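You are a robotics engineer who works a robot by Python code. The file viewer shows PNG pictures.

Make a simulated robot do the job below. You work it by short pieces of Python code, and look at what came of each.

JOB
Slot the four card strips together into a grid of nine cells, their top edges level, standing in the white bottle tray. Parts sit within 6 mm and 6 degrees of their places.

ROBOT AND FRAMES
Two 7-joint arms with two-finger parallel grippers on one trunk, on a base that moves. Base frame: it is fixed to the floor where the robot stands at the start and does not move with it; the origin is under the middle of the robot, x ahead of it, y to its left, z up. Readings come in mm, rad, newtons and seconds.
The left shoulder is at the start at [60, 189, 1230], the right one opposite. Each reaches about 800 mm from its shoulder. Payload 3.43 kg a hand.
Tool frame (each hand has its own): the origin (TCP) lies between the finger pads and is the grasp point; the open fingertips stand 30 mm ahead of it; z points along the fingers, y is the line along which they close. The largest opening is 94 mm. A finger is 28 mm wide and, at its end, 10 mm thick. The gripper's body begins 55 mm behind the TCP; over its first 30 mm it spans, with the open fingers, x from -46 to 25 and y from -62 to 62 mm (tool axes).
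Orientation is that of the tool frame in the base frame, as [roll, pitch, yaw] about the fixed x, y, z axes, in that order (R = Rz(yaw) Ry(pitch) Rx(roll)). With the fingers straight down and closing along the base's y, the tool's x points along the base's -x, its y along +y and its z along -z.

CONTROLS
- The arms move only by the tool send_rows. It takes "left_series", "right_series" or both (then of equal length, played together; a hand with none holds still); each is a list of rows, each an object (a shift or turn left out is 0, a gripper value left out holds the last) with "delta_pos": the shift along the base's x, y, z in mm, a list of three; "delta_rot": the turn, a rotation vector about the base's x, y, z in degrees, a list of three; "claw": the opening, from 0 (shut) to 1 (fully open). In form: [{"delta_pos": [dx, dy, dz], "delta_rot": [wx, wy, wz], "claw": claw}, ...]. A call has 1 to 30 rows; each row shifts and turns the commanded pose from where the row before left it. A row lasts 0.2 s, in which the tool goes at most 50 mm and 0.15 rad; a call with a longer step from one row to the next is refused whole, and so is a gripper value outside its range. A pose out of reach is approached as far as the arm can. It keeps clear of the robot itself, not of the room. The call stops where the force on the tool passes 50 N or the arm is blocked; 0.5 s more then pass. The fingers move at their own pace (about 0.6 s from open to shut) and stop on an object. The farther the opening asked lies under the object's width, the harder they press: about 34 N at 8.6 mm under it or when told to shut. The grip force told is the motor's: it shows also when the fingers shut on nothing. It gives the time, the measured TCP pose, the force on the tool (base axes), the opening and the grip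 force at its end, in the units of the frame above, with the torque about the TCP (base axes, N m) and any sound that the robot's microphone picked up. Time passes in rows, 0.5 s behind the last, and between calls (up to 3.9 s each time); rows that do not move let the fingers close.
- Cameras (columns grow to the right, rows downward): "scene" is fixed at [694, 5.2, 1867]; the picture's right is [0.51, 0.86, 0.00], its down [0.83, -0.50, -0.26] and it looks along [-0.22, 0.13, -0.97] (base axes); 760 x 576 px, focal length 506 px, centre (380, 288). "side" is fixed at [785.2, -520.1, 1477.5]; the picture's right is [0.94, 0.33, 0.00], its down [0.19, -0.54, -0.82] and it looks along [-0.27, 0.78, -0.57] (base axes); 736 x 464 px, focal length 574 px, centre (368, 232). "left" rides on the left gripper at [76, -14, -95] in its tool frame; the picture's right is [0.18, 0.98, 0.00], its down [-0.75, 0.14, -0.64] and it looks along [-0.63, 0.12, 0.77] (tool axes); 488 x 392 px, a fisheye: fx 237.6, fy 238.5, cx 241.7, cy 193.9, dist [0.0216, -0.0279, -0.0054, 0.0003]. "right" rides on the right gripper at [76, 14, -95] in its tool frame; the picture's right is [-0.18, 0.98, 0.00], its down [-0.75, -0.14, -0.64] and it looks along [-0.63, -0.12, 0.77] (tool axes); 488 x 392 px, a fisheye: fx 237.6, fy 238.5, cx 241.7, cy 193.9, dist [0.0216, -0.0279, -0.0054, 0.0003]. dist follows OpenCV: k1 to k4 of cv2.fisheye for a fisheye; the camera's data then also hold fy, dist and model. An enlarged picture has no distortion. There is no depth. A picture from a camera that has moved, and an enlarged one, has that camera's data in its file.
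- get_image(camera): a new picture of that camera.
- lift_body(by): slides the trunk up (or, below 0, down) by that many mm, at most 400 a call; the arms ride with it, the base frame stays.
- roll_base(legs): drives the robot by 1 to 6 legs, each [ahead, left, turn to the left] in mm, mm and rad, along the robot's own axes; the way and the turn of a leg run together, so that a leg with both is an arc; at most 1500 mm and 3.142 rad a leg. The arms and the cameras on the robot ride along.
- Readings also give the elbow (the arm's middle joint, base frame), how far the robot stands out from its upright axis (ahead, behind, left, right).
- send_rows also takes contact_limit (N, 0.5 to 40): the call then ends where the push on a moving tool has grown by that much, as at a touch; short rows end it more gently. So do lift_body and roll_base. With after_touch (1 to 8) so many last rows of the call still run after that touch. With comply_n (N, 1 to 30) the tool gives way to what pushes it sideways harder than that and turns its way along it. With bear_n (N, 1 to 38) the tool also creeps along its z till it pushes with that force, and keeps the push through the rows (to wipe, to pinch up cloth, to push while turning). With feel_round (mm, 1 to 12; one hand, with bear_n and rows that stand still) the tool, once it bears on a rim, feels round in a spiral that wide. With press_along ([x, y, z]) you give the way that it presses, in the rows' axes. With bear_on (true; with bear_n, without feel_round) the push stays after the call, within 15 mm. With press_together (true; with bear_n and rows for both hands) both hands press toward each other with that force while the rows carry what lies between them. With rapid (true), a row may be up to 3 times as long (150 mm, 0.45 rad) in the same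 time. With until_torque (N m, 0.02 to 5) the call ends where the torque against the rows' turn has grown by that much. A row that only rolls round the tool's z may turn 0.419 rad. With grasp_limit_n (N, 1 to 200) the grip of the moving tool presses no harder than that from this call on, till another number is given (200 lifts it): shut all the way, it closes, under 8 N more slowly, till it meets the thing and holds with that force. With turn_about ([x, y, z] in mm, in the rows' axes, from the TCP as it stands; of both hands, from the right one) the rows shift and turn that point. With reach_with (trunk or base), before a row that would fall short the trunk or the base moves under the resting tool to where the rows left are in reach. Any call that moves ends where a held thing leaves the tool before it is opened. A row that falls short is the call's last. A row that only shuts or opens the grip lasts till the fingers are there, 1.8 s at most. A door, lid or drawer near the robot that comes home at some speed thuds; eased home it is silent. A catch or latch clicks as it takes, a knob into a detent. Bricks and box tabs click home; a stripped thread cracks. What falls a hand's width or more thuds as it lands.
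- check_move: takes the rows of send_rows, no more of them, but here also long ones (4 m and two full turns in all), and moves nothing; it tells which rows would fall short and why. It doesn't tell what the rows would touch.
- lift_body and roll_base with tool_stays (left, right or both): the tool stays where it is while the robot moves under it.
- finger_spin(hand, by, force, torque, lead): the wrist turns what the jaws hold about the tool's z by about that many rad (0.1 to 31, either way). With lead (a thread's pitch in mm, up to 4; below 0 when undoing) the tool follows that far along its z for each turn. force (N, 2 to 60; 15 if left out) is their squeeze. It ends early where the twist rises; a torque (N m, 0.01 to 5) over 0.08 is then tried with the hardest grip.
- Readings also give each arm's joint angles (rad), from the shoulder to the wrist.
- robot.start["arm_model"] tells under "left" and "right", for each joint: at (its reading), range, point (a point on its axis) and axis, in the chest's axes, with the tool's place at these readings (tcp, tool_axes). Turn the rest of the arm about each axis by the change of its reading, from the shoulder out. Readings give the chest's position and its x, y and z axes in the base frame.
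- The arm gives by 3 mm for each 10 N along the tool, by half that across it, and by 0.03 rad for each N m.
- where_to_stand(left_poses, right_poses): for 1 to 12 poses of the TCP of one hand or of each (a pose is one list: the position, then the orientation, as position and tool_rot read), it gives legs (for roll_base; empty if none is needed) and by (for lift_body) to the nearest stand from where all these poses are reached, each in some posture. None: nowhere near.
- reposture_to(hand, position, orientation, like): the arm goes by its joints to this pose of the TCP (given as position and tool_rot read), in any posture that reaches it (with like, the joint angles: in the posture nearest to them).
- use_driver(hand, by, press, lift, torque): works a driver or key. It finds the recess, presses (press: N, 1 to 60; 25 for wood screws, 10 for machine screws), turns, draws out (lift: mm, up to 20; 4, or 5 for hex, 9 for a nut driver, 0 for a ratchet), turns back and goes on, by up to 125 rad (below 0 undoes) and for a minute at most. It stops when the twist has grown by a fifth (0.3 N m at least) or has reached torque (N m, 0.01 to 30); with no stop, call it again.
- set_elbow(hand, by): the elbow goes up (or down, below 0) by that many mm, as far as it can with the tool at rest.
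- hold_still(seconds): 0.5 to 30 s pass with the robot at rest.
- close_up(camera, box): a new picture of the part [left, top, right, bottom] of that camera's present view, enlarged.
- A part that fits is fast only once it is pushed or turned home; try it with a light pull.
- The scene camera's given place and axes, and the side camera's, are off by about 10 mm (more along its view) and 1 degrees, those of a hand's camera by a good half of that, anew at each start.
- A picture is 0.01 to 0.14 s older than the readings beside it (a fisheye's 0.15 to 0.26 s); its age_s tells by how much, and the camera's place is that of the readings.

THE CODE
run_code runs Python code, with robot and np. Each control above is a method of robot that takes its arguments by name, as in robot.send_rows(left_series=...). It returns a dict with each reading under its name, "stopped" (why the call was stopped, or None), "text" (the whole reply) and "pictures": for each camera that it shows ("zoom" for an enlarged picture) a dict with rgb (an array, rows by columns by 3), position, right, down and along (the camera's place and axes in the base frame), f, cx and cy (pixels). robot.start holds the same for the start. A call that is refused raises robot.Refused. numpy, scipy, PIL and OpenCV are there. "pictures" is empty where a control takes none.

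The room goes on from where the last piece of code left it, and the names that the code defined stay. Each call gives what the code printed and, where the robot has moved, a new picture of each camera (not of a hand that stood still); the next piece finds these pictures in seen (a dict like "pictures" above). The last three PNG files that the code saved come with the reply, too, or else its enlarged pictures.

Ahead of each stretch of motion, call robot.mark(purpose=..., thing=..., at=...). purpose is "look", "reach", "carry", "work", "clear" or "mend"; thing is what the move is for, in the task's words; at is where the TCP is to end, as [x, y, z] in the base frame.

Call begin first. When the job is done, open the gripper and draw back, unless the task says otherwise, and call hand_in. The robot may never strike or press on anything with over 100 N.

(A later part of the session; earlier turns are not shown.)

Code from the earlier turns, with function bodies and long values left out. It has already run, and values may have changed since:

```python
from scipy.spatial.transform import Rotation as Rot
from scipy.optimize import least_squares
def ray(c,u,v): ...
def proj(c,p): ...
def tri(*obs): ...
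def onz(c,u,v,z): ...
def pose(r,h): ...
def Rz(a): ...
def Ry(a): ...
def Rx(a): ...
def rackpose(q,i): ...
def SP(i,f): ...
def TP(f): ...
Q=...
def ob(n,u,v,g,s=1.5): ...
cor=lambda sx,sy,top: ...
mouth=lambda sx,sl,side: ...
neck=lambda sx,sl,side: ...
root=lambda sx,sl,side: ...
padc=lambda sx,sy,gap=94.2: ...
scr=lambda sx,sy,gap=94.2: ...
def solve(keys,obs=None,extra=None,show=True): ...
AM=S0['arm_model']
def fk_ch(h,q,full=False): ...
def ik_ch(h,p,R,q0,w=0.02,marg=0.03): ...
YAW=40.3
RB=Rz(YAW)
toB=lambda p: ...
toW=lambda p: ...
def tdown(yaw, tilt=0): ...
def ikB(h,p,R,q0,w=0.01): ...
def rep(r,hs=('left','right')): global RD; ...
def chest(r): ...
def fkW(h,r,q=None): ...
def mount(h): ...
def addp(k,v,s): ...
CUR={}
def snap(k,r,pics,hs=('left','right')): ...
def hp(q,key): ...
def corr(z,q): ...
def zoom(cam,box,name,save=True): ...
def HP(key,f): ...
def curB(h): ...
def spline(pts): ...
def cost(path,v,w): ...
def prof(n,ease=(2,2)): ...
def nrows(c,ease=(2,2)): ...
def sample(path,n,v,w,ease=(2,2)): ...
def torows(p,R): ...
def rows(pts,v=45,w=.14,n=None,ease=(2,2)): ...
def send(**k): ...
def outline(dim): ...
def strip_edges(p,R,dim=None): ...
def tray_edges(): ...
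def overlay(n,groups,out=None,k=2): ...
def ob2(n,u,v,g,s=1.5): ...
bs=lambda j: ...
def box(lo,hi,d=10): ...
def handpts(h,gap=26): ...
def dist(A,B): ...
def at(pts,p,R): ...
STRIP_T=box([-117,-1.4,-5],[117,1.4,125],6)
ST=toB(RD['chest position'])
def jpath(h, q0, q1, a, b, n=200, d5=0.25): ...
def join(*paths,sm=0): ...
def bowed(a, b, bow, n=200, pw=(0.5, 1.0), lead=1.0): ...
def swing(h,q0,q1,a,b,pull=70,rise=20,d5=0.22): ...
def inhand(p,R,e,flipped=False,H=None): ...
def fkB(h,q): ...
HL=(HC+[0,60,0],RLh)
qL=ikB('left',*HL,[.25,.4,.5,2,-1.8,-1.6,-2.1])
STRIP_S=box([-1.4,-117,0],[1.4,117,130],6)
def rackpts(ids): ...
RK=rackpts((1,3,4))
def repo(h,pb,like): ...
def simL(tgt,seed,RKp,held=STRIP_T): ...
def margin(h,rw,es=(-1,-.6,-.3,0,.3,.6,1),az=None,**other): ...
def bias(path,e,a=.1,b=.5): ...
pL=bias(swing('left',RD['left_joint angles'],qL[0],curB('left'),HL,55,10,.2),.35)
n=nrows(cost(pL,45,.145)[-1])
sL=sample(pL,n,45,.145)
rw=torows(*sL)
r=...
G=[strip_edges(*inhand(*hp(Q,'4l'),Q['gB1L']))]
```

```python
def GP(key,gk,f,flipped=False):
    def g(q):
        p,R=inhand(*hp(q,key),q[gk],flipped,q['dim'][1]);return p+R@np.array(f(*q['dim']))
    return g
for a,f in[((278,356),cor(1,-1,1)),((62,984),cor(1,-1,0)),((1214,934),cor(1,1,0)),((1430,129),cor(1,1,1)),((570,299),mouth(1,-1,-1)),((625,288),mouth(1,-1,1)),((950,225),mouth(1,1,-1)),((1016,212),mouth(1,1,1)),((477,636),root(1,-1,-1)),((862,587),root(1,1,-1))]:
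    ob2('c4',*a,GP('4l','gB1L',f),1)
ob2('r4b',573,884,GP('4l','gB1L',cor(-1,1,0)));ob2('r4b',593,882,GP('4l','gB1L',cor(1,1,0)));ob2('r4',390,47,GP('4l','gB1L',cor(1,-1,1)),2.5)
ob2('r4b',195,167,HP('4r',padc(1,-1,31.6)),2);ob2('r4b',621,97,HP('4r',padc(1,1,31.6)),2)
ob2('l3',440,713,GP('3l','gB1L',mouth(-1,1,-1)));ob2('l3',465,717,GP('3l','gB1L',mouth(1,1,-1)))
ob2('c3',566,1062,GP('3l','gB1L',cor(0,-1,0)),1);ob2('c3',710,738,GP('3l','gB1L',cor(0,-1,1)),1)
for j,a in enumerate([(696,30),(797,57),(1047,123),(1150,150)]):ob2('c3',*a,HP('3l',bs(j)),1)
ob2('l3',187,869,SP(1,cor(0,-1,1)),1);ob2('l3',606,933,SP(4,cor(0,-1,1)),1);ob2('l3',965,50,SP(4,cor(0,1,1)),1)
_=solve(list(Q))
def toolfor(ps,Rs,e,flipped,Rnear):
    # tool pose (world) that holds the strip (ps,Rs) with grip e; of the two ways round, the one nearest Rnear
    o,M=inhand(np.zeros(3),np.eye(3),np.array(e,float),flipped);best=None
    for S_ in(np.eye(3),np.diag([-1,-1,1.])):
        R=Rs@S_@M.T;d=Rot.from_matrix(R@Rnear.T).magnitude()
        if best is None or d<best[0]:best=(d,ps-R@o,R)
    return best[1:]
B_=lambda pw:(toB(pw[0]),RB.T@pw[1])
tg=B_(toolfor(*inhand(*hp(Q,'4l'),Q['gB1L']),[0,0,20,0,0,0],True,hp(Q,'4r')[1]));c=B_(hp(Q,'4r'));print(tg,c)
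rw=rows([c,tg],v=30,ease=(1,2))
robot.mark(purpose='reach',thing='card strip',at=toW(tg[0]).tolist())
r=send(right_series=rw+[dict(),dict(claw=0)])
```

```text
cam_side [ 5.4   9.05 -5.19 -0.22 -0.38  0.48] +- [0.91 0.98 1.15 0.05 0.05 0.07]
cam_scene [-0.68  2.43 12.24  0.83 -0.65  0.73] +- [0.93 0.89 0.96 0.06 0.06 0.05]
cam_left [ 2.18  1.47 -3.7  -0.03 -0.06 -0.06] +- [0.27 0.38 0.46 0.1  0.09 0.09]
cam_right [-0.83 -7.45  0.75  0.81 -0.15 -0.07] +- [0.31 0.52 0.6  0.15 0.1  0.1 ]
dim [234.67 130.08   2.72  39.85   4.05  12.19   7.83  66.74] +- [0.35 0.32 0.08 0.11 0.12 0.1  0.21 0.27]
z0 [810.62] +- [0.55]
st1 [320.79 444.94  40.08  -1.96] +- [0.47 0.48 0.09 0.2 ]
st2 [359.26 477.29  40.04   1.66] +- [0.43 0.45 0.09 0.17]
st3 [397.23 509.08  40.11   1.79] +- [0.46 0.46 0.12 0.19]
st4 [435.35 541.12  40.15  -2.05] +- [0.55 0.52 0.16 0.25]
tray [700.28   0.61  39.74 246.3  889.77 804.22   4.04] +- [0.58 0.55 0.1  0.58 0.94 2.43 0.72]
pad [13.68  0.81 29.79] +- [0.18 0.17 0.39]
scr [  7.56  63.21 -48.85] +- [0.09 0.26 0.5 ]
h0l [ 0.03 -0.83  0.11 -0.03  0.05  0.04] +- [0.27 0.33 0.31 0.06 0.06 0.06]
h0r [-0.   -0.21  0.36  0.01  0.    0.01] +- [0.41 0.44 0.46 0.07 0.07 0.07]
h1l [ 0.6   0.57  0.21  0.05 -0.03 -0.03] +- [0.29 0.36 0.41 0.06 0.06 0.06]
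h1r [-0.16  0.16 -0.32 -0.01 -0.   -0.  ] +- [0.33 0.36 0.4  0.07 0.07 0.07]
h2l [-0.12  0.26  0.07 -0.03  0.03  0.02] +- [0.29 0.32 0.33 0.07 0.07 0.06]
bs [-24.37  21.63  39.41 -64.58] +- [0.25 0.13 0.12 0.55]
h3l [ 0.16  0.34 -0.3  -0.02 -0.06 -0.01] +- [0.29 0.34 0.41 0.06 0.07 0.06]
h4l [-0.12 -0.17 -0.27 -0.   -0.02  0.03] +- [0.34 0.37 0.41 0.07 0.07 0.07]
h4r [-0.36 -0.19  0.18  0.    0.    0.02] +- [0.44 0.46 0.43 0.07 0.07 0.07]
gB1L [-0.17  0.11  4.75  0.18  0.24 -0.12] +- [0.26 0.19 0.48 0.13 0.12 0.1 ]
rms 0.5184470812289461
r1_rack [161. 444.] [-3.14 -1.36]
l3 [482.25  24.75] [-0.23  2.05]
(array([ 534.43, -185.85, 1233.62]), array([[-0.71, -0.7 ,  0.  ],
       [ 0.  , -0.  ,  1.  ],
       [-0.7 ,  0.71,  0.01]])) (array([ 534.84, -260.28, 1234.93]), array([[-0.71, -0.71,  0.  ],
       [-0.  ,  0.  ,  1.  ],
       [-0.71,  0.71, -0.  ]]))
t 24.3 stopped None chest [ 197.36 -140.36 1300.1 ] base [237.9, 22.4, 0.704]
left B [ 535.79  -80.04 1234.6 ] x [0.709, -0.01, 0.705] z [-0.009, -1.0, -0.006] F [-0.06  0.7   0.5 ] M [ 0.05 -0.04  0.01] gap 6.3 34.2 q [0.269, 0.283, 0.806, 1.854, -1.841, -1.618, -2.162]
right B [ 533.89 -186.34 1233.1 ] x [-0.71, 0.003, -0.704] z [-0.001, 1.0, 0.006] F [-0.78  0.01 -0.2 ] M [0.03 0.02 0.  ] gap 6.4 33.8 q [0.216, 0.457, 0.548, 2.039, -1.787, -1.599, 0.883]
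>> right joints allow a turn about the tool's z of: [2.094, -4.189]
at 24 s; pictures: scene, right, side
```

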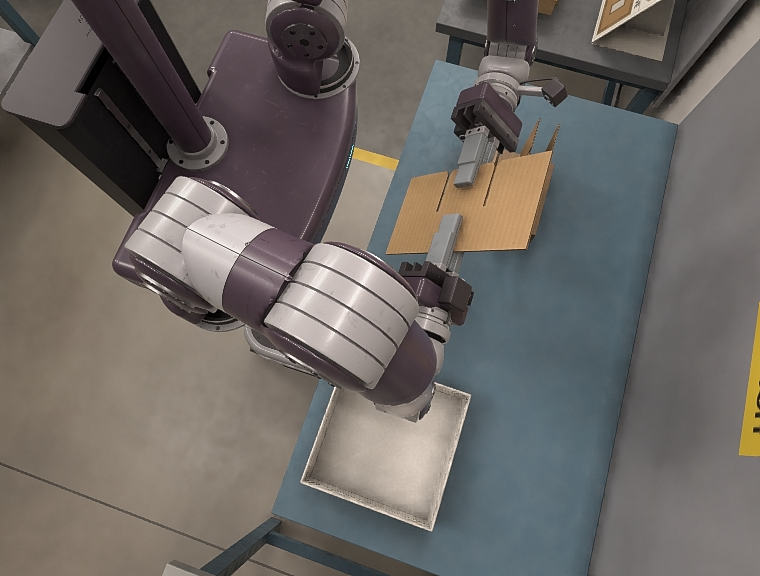

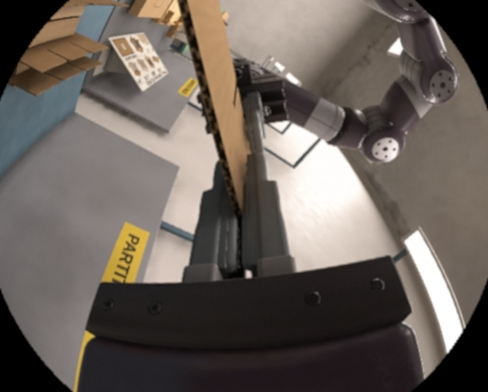

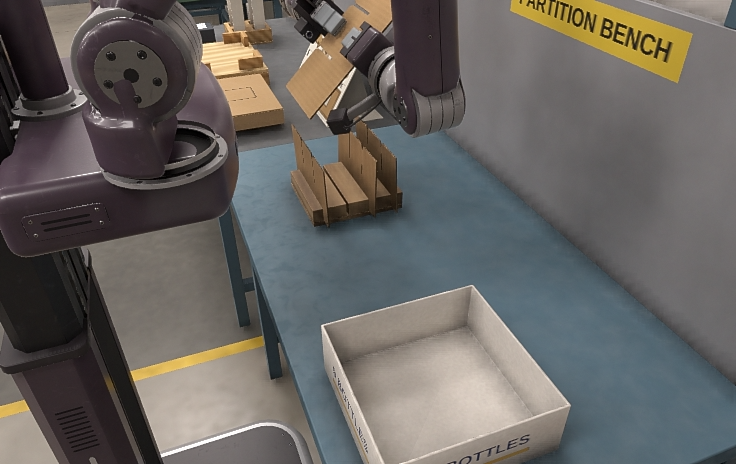

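```python
def ik3(h,p,R,j3,zc,q0):
    lo,hi=np.array(AM[h]['range']).T;hi=hi.copy();hi[5]=1.5
    s_=np.array([ST[0],ST[1],zc])
    def f(q):
        a,B=fk_ch(h,q);return np.r_[(a+s_-p)/100,Rot.from_matrix(B@R.T).as_rotvec()*2,(q[2]-j3)*.3,q[4]*.3]
    s=least_squares(f,q0,bounds=(lo,hi));return s.x
for zc in(1180,1220,1260,1300):
    print('trunk',zc)
    for n,h,p,y,js in[('L pick3 up','left',[633,227,1075],90,(.5,1.)),('L hold','left',[453,227,926],90,(.5,.9,1.3,1.6)),('R start','right',[493,92,1059],180,(-.2,.3,.6)),('R A1','right',[533,40,926],-90,(-.2,.3,.6)),('L pass','left',[465,47,1025],90,(.5,.9,1.3)),('R pass','right',[560,-330,1025],-90,(.3,.6)),('L tray','left',[495,-358,1025],90,(0,.5,.9)),('R tray low','right',[575,-545,920],-90,(.3,.6))]:
        print('  ',n,*[str(ik3(h,np.array(p,float),tdown(y),j,zc,[0,.6,j,1.6,0,.4,-1 if y!=180 else 0])[[1,2,3,5]]) for j in js])
```

```text
trunk 1180
   L pick3 up [0.29 0.5  1.44 0.91] [0.07 1.   1.03 1.05]
   L hold [0.41 0.5  2.15 0.09] [0.14 0.9  1.89 0.21] [-0.15  1.3   1.62  0.37] [-0.31  1.53  1.45  0.48]
   R start [ 0.85 -0.2   1.53  0.96] [0.61 0.3  1.23 1.  ] [0.49 0.6  0.99 1.07]
   R A1 [ 1.06 -0.2   1.68  0.6 ] [0.82 0.3  1.39 0.64] [0.68 0.6  1.16 0.7 ]
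   L pass [-0.09  0.5   2.37  0.36] [-0.31  0.81  2.18  0.47] [-0.31  0.83  2.16  0.48]
   R pass [0.24 0.3  2.12 0.48] [0.06 0.6  1.94 0.55]
   L tray [0.77 0.   1.53 0.84] [0.54 0.5  1.19 0.91] [0.38 0.9  0.83 1.03]
   R tray low [0.68 0.3  1.78 0.38] [0.53 0.6  1.57 0.44]
trunk 1220
   L pick3 up [0.37 0.5  1.48 0.79] [0.14 1.   1.08 0.93]
   L hold [ 0.56  0.5   2.11 -0.03] [0.3  0.9  1.85 0.09] [0.03 1.3  1.57 0.25] [-0.19  1.6   1.35  0.39]
   R start [ 0.92 -0.2   1.56  0.86] [0.68 0.3  1.26 0.9 ] [0.55 0.6  1.03 0.97]
   R A1 [ 1.16 -0.2   1.65  0.53] [0.92 0.3  1.35 0.57] [0.78 0.6  1.13 0.63]
   L pass [0.09 0.5  2.39 0.16] [-0.21  0.9   2.15  0.31] [-0.31  1.03  2.06  0.37]
   R pass [0.36 0.3  2.14 0.34] [0.18 0.6  1.95 0.41]
   L tray [0.85 0.   1.54 0.75] [0.61 0.5  1.21 0.82] [0.46 0.9  0.85 0.94]
   R tray low [0.8  0.3  1.74 0.3 ] [0.64 0.6  1.54 0.36]
trunk 1260
   L pick3 up [0.46 0.5  1.5  0.69] [0.22 1.   1.1  0.83]
   L hold [ 0.72  0.5   2.05 -0.12] [ 0.46  0.9   1.78 -0.01] [0.2  1.3  1.49 0.15] [-0.    1.6   1.26  0.29]
   R start [ 1.   -0.2   1.58  0.77] [0.75 0.3  1.27 0.81] [0.63 0.6  1.04 0.88]
   R A1 [ 1.27 -0.2   1.6   0.48] [1.02 0.3  1.3  0.52] [0.89 0.6  1.07 0.58]
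   L pass [ 0.28  0.5   2.38 -0.02] [-0.02  0.9   2.14  0.13] [-0.31  1.24  1.92  0.29]
   R pass [0.49 0.3  2.13 0.21] [0.32 0.6  1.95 0.28]
   L tray [0.94 0.   1.54 0.67] [0.7  0.5  1.2  0.74] [0.55 0.9  0.84 0.85]
   R tray low [0.92 0.3  1.69 0.24] [0.76 0.6  1.48 0.3 ]
trunk 1300
   L pick3 up [0.55 0.5  1.5  0.59] [0.32 1.   1.1  0.73]
   L hold [ 0.86  0.5   1.97 -0.19] [ 0.62  0.9   1.7  -0.08] [0.37 1.3  1.4  0.07] [0.19 1.6  1.15 0.21]
   R start [ 1.08 -0.2   1.57  0.69] [0.84 0.3  1.27 0.74] [0.71 0.6  1.03 0.8 ]
   R A1 [ 1.38 -0.2   1.53  0.44] [1.14 0.3  1.22 0.48] [1.01 0.6  0.98 0.55]
   L pass [ 0.48  0.5   2.35 -0.18] [ 0.18  0.9   2.1  -0.04] [-0.16  1.3   1.85  0.15]
   R pass [0.63 0.3  2.11 0.1 ] [0.46 0.6  1.92 0.17]
   L tray [1.03 0.   1.51 0.6 ] [0.8  0.5  1.17 0.67] [0.65 0.9  0.81 0.79]
   R tray low [1.04 0.3  1.61 0.19] [0.89 0.6  1.4  0.25]
at 24 s; pictures: none, as the robot has not moved
```

```python
snap('5',RD,seen,('right',))
c=curB('left');back=(c[0]-c[1][:,2]*65,c[1])
p3,R3=B_(rackpose(Q,3));yaw3=Q['st3'][2]-YAW;print(p3,yaw3)
gA2=(p3+Rz(yaw3)@[0,95,130.1-15],tdown(90+yaw3));pre=(gA2[0]+[0,0,90],gA2[1])
qb=ikB('left',*back,RD['left_joint angles'])[0];qp=ik3('left',*pre,1.0,1300,[.4,.6,1,1.1,0,.5,-2]);print(qb,qp)
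sB1=at(STRIP_S,*B_(inhand(*hp(Q,'4l'),Q['gB1L'])));HPL=handpts('left',28)
o=[]
for t in np.linspace(0,1,21):
    a=fkB('left',qb+(qp-qb)*t);s_=at(HPL,*a);o.append([dist(s_,RK),dist(s_,sB1),966-s_[:,0].max()])
print(np.min(o,0))
if np.min(o)>15:
    robot.mark(purpose='clear',thing='card strip',at=toW(back[0]).tolist())
    r=send(left_series=[dict(claw=28/94)]+rows([c,back],v=40,ease=(1,1)))
    robot.mark(purpose='reach',thing='card strip',at=toW(gA2[0]).tolist())
    r=repo('left',pre,qp)
```

```text
[632.22 131.34 810.62] -0.1850944833233399
[ 0.47  0.35  0.77  1.76 -2.03 -1.68 -2.12] [ 0.44  0.48  1.    1.06  0.    0.61 -2.02]
[ 45.8   32.62 185.59]
t 25.8 stopped None chest [ 197.41 -140.14 1300.1 ] base [237.9, 22.4, 0.704]
left B [ 534.32  -14.68 1234.6 ] x [0.709, -0.01, 0.705] z [-0.007, -1.0, -0.007] F [-0.26 -0.31 -0.4 ] M [ 0.02 -0.01 -0.04] gap 28.4 0.0 q [0.469, 0.333, 0.775, 1.773, -2.032, -1.681, -2.121]
right B [ 533.94 -186.12 1233.  ] x [-0.71, 0.003, -0.704] z [-0.001, 1.0, 0.006] F [-0.24  0.33  0.  ] M [-0.01 -0.02  0.02] gap 6.4 33.9 q [0.216, 0.457, 0.548, 2.039, -1.787, -1.599, 0.883]
>> left joints allow a turn about the tool's z of: [0.873, -5.236]
t 28.6 stopped None chest [ 197.42 -140.28 1295.  ] base [237.9, 22.4, 0.704]
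left B [ 632.14  227.15 1015.4 ] x [0.006, 1.0, 0.003] z [0.003, 0.003, -1.0] F [-0.49 -0.11  0.1 ] M [ 0.   -0.01  0.  ] gap 28.4 0.1 q [0.443, 0.468, 0.965, 1.112, -0.005, 0.593, -2.018]
right B [ 533.93 -185.98 1233.1 ] x [-0.71, 0.003, -0.704] z [-0.001, 1.0, 0.006] F [-0.15  0.13  0.  ] M [-0.    0.01  0.03] gap 6.4 33.9 q [0.216, 0.51, 0.44, 2.11, -1.789, -1.595, 0.866]
at 29 s; pictures: scene, left, side
```

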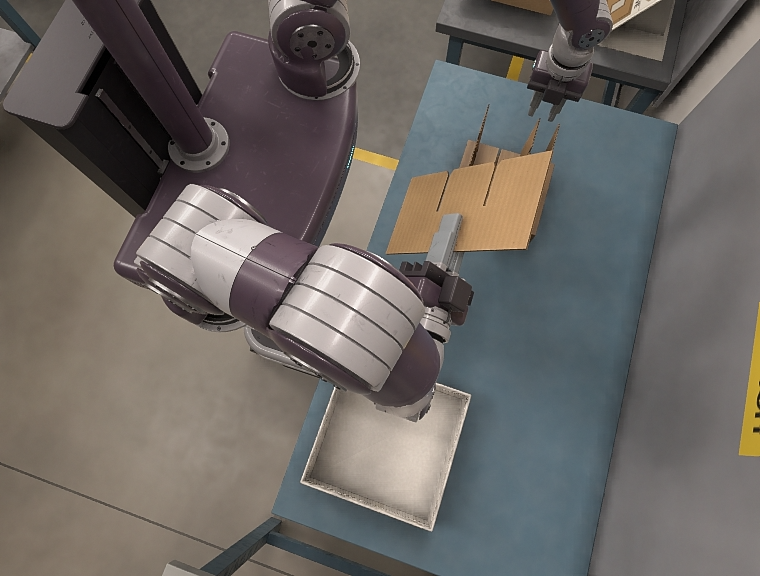

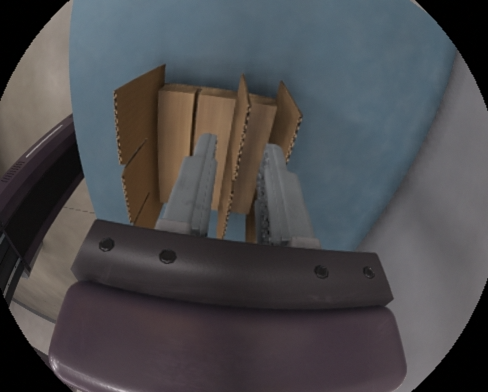

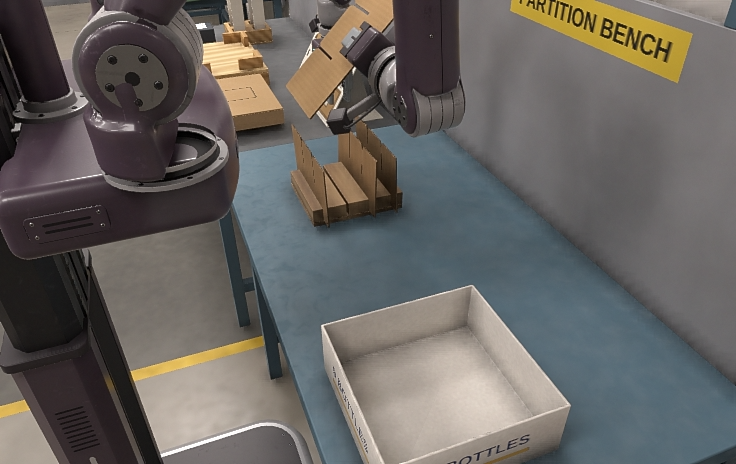

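```python
c=curB('left')
r=send(left_series=rows([c,gA2],v=35,ease=(1,2))+[dict(),dict(claw=0)])
ST=toB(RD['chest position'])
# plan: left carries its strip over the first one to 80 mm before it; right turns its strip slots-down
p1,R1_=B_(rackpose(Q,1));yaw1=Q['st1'][2]-YAW;print(p1,yaw1)
Rdn=(np.array([510,-130,1170.]),tdown(180+yaw1))
qRd=ik3('right',*Rdn,.35,ST[2],[-.6,.3,.35,1.8,0,.6,.6]);print(qRd)
STRIP_R=box([-117,-1.4,-20],[117,1.4,110],6)
for pull,d5 in((50,.25),(20,.25),(20,.35),(50,.35)):
    pR=swing('right',RD['right_joint angles'],qRd,curB('right'),Rdn,pull,10,d5)
    n=nrows(cost(pR,45,.145)[-1]);sR=sample(pR,n,45,.145)
    S_=[at(STRIP_R,sR[0][i],sR[1][i].as_matrix()) for i in range(n+1)]
    rw=torows(*sR)+rows([Rdn,(np.array([493,92,1135.]),Rdn[1])],ease=(0,0))
    print(pull,d5,len(rw),'minz %.0f wall %.0f minX %.0f'%(min(s_[:,2].min() for s_ in S_),966-max(s_[:,0].max() for s_ in S_),min(s_[:,0].min() for s_ in S_)),margin('right',rw))
```

```text
t 30.5 stopped None chest [ 197.49 -140.21 1295.1 ] base [237.9, 22.4, 0.704]
left B [632.85 225.5  926.4 ] x [-0.002, 1.0, 0.0] z [-0.003, -0.0, -1.0] F [ 0.03 -0.42  1.1 ] M [0.04 0.02 0.  ] gap 6.6 34.1 q [0.442, 0.75, 0.958, 0.96, -0.003, 0.476, -2.007]
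right B [ 534.16 -185.39 1234.3 ] x [-0.71, 0.003, -0.704] z [-0.001, 1.0, 0.006] F [-0.1   0.35  0.7 ] M [0.02 0.01 0.  ] gap 6.4 34.2 q [0.216, 0.51, 0.44, 2.11, -1.787, -1.595, 0.867]
>> left joints allow a turn about the tool's z of: [0.873, -4.887]
[532.44 131.85 810.62] -0.22215725297311906
[-0.67  0.17  0.35  1.99 -0.    0.63  0.67]
50 0.25 24 minz 1015 wall 161 minX 393 ['24', '24', '24', '24', '24', '24', '24']
20 0.25 24 minz 1015 wall 131 minX 393 ['24', '24', '24', '24', '24', '24', '24']
20 0.35 25 minz 1018 wall 117 minX 393 ['25', '25', '25', '25', '25', '25', '25']
50 0.35 25 minz 1018 wall 146 minX 393 ['25', '25', '25', '25', '25', '25', '25']
at 31 s; pictures: scene, left, side
```

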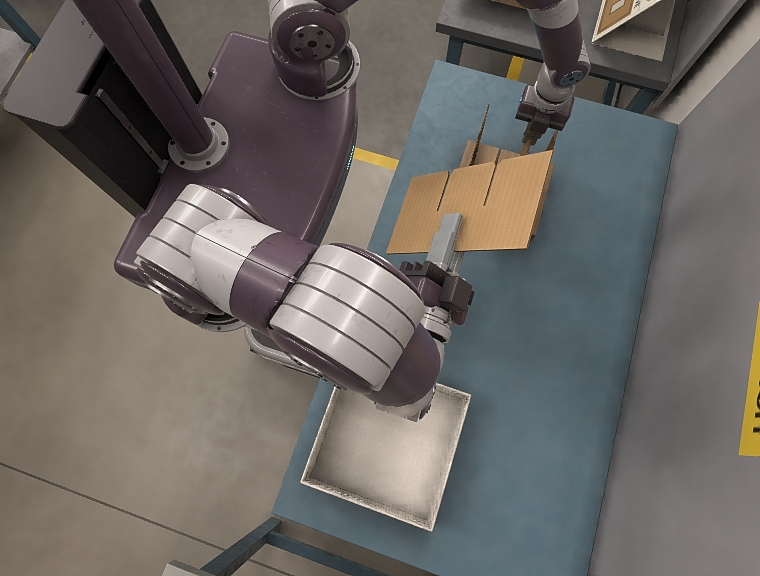

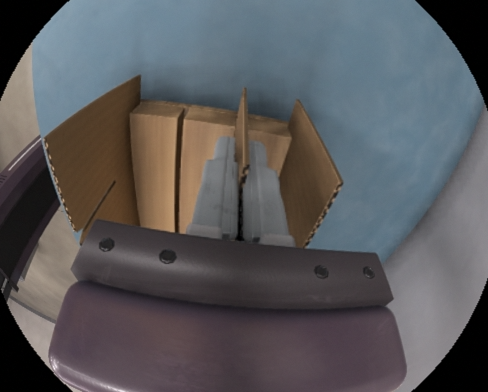

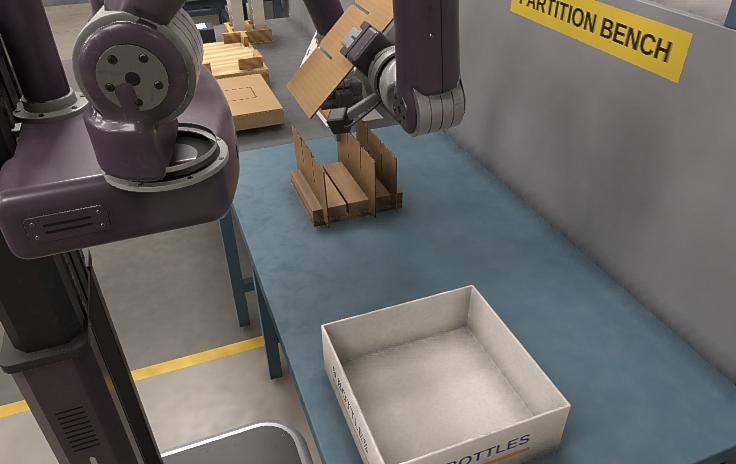

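```python
print(robot.check_move(right_series=rw)['text'])
snap('6',RD,seen,('left',))
c=B_(hp(Q,'6l'));print(c[0],c[1].T@(p3+[0,0,130.1]-c[0]))
SPC=79.9
hold=(p1+Rz(yaw1)@[-SPC,95,130.1-15],tdown(90+yaw1));Rv=hold[1]
pL=spline([c,(c[0]+[0,0,100],c[1]),(c[0]+[-25,0,165],Rv),(hold[0]+[20,0,165],Rv),(hold[0]+[0,0,110],Rv),(hold[0]+[0,0,65],Rv)])
pR=swing('right',RD['right_joint angles'],qRd,curB('right'),Rdn,50,10,.25)
n=max(nrows(cost(pL,40,.14)[-1]),nrows(cost(pR,45,.145)[-1]));sL=sample(pL,n,40,.14);sR=sample(pR,n,45,.145)
STRIP_A=box([-212,-1.4,-15],[22,1.4,115],6);RK=rackpts((1,4))
for i in range(n+1):
    a=at(STRIP_A,sL[0][i],sL[1][i].as_matrix());b=at(STRIP_R,sR[0][i],sR[1][i].as_matrix())
    print(i,sL[0][i],sR[0][i],'A-rack %.0f A-B %.0f B-rack %.0f A-Rhand %.0f'%(dist(a,RK),dist(a,b),dist(b,RK),dist(a,at(handpts('right',6),sR[0][i],sR[1][i].as_matrix()))))
rl,rr=torows(*sL),torows(*sR)
print(robot.check_move(left_series=rl,right_series=rr)['text'])
ex=rows([Rdn,(np.array([493,92,1135.]),Rdn[1])],ease=(0,0))
print(robot.check_move(left_series=rl+[{}]*len(ex),right_series=rr+ex)['text'])
```

```text
right hand would fall short: row 25 (row 25: the arm would meet the other arm; short by 25.0 mm and 0.0 rad; the last pose is in reach with the trunk moved by 100.0 mm; with reach_with the robot looks for a place from which the rows are in reach)
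[633.34 225.33 926.06] [-93.97  -1.34 -14.72]
0 [633.34 225.33 926.06] [ 534.16 -185.39 1234.3 ] A-rack 40 A-B 291 B-rack 241 A-Rhand 331
1 [633.31 225.33 934.1 ] [ 540.77 -181.77 1230.38] A-rack 41 A-B 271 B-rack 229 A-Rhand 317
2 [633.14 225.33 950.18] [ 554.09 -175.76 1222.93] A-rack 41 A-B 233 B-rack 208 A-Rhand 290
3 [632.46 225.33 974.29] [ 573.98 -169.84 1212.8 ] A-rack 42 A-B 179 B-rack 183 A-Rhand 255
4 [631.11 225.33 998.37] [ 593.13 -167.64 1204.  ] A-rack 43 A-B 133 B-rack 169 A-Rhand 228
5 [ 628.76  225.33 1022.38] [ 610.76 -168.93 1196.53] A-rack 46 A-B 103 B-rack 166 A-Rhand 209
6 [ 624.59  225.33 1046.13] [ 626.01 -173.28 1190.23] A-rack 50 A-B 97 B-rack 169 A-Rhand 190
7 [ 615.36  225.35 1068.2 ] [ 637.98 -179.94 1184.86] A-rack 61 A-B 110 B-rack 163 A-Rhand 180
8 [ 596.06  225.54 1082.25] [ 645.76 -187.74 1180.01] A-rack 70 A-B 131 B-rack 165 A-Rhand 185
9 [ 572.87  225.82 1088.64] [ 648.53 -195.09 1175.27] A-rack 53 A-B 153 B-rack 171 A-Rhand 199
10 [ 548.86  226.13 1090.78] [ 645.59 -199.95 1170.33] A-rack 39 A-B 170 B-rack 178 A-Rhand 210
11 [ 524.75  226.46 1090.43] [ 636.56 -200.08 1165.16] A-rack 35 A-B 175 B-rack 184 A-Rhand 200
12 [ 500.82  226.77 1087.53] [ 621.33 -193.52 1160.28] A-rack 40 A-B 169 B-rack 175 A-Rhand 190
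13 [ 478.09  227.04 1079.76] [ 600.16 -179.52 1156.78] A-rack 53 A-B 151 B-rack 157 A-Rhand 185
14 [ 462.52  227.16 1062.12] [ 577.04 -163.23 1155.98] A-rack 63 A-B 135 B-rack 155 A-Rhand 194
15 [ 456.57  227.16 1038.76] [ 555.03 -150.04 1157.88] A-rack 69 A-B 131 B-rack 169 A-Rhand 183
16 [ 453.71  227.16 1014.82] [ 532.67 -138.93 1162.5 ] A-rack 72 A-B 138 B-rack 180 A-Rhand 179
17 [452.99 227.16 998.76] [ 517.59 -132.73 1167.17] A-rack 73 A-B 148 B-rack 185 A-Rhand 184
18 [452.91 227.16 990.72] [ 510. -130. 1170.] A-rack 73 A-B 153 B-rack 187 A-Rhand 188
every row is in reach
every row is in reach
at 31 s; pictures: scene, side
```

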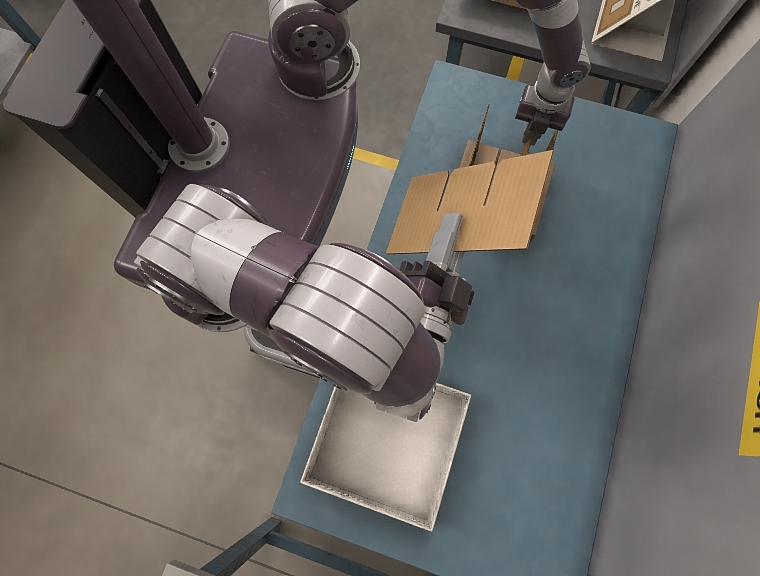

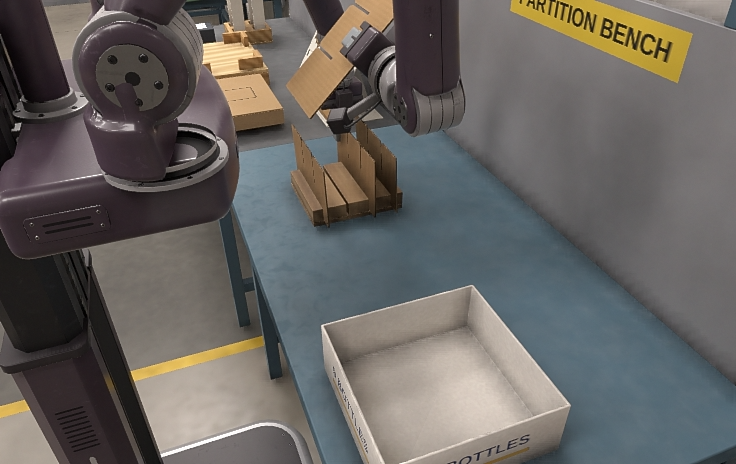

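```python
D=lambda d,r=(0,0,0):dict(delta_pos=toW(d).tolist(),delta_rot=toW(r).tolist())
exR=[D([-17,222,-40]),D([0,0,-60]),D([0,0,-55]),D([0,0,70]),D([40,-55,0],[0,0,90]),D([0,0,-95]),D([0,0,30]),D([20,-290,0]),D([22,-295,0])]
exL=[D([0,0,0])]*6+exR[6:]
t=robot.check_move(left_series=rl+exL,right_series=rr+exR)['text'];print(t)
print(margin('right',rr+exR[:1],left_series=rl+exL[:1]))
```

```text
every row is in reach
['ok', 'ok', 'ok', 'ok', 'ok', 'ok', 'ok']
at 31 s; pictures: scene, side
```

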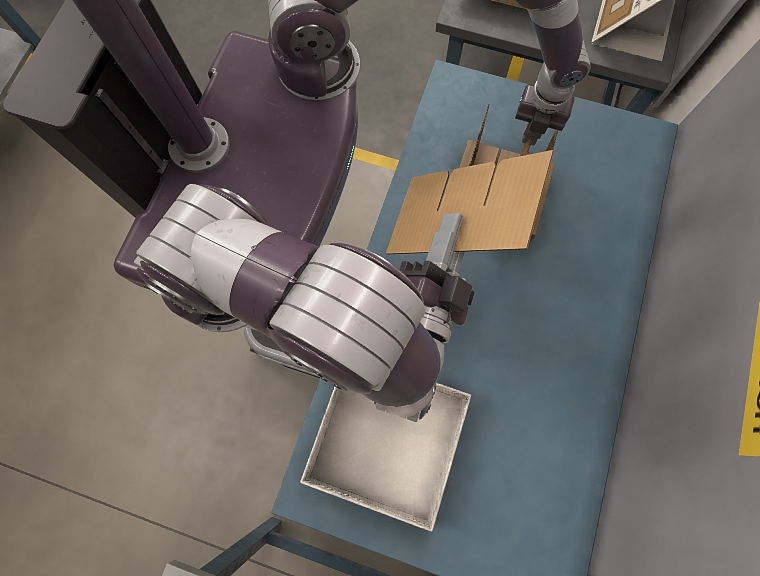

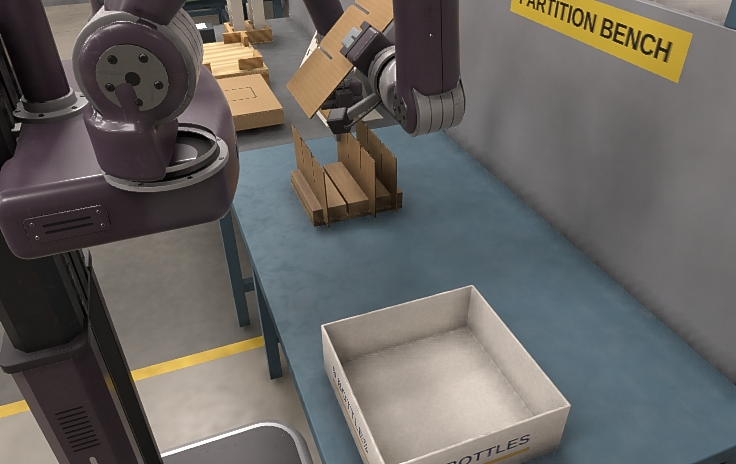

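```python
robot.mark(purpose='carry',thing='card strips',at=toW(hold[0]).tolist())
r=send(left_series=rl,right_series=rr)
```

```text
t 35.2 stopped None chest [ 196.83 -140.05 1297.7 ] base [237.9, 22.4, 0.704]
left B [451.93 228.01 989.9 ] x [0.006, 1.0, -0.003] z [-0.004, -0.003, -1.0] F [-0.22  0.05  0.3 ] M [-0.02 -0.01  0.  ] gap 6.6 33.8 q [0.742, 0.159, 1.185, 1.635, 0.003, 0.168, -2.32]
right B [ 510.23 -129.04 1168.3 ] x [-1.0, 0.007, -0.001] z [0.001, -0.002, -1.0] F [-0.86  0.07 -0.3 ] M [ 0.01 -0.03  0.03] gap 6.4 34.1 q [-0.667, 0.232, 0.25, 2.059, -0.003, 0.599, 0.675]
>> left joints allow a turn about the tool's z of: [0.698, -6.283]
>> right joints allow a turn about the tool's z of: [2.269, -3.665]
at 35 s; pictures: scene, right, left, side
```

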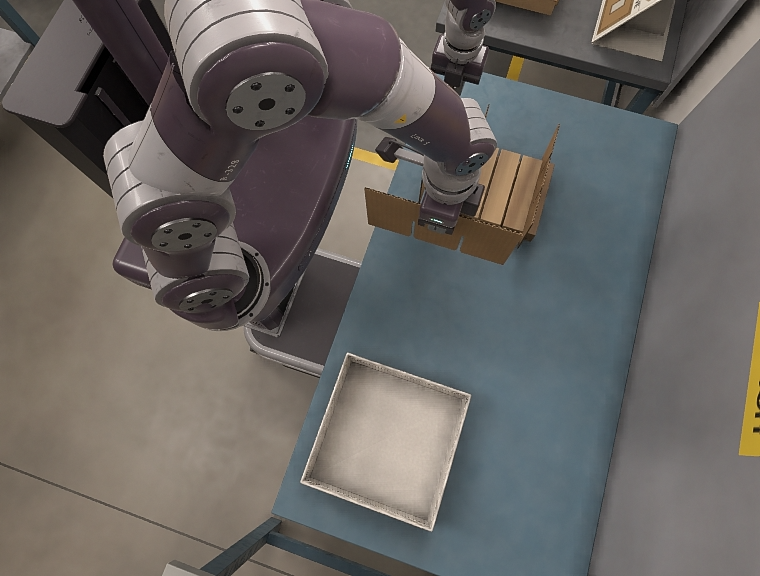

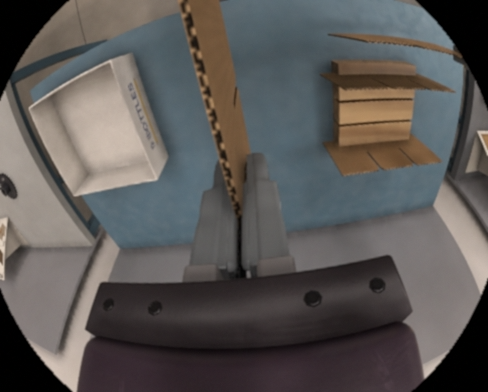

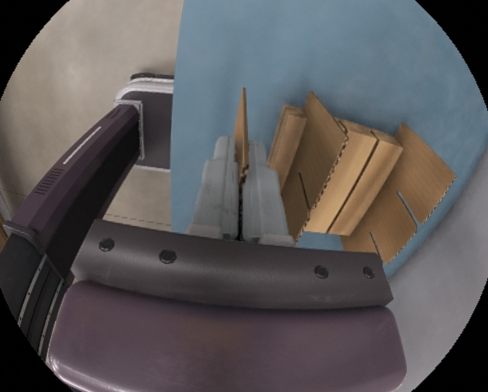

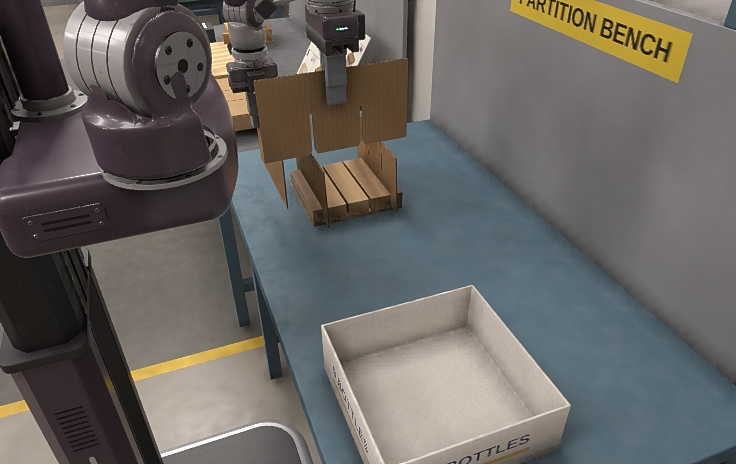

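```python
snap('7',RD,seen)
addp('gB1',[0,0,20,0,0,0],[1,.3,1,.3,1,.3]);addp('gA2',[-94,0,14.7,0,0,0],[1,.3,1,.3,1,.3])
def GG(k): return [strip_edges(*inhand(*hp(Q,CUR['right']),Q['gB1'],True)),strip_edges(*inhand(*hp(Q,CUR['left']),Q['gA2'])),strip_edges(*rackpose(Q,1))]
zoom('side',[245,50,420,215],'s7',False);overlay('s7',GG(7))
zoom('right',[318,22,470,105],'r7',False);overlay('r7',GG(7))
zoom('right',[175,0,265,170],'r7b',False);overlay('r7b',GG(7))
```

```text
at 35 s; pictures: s7.png, r7.png, r7b.png
```

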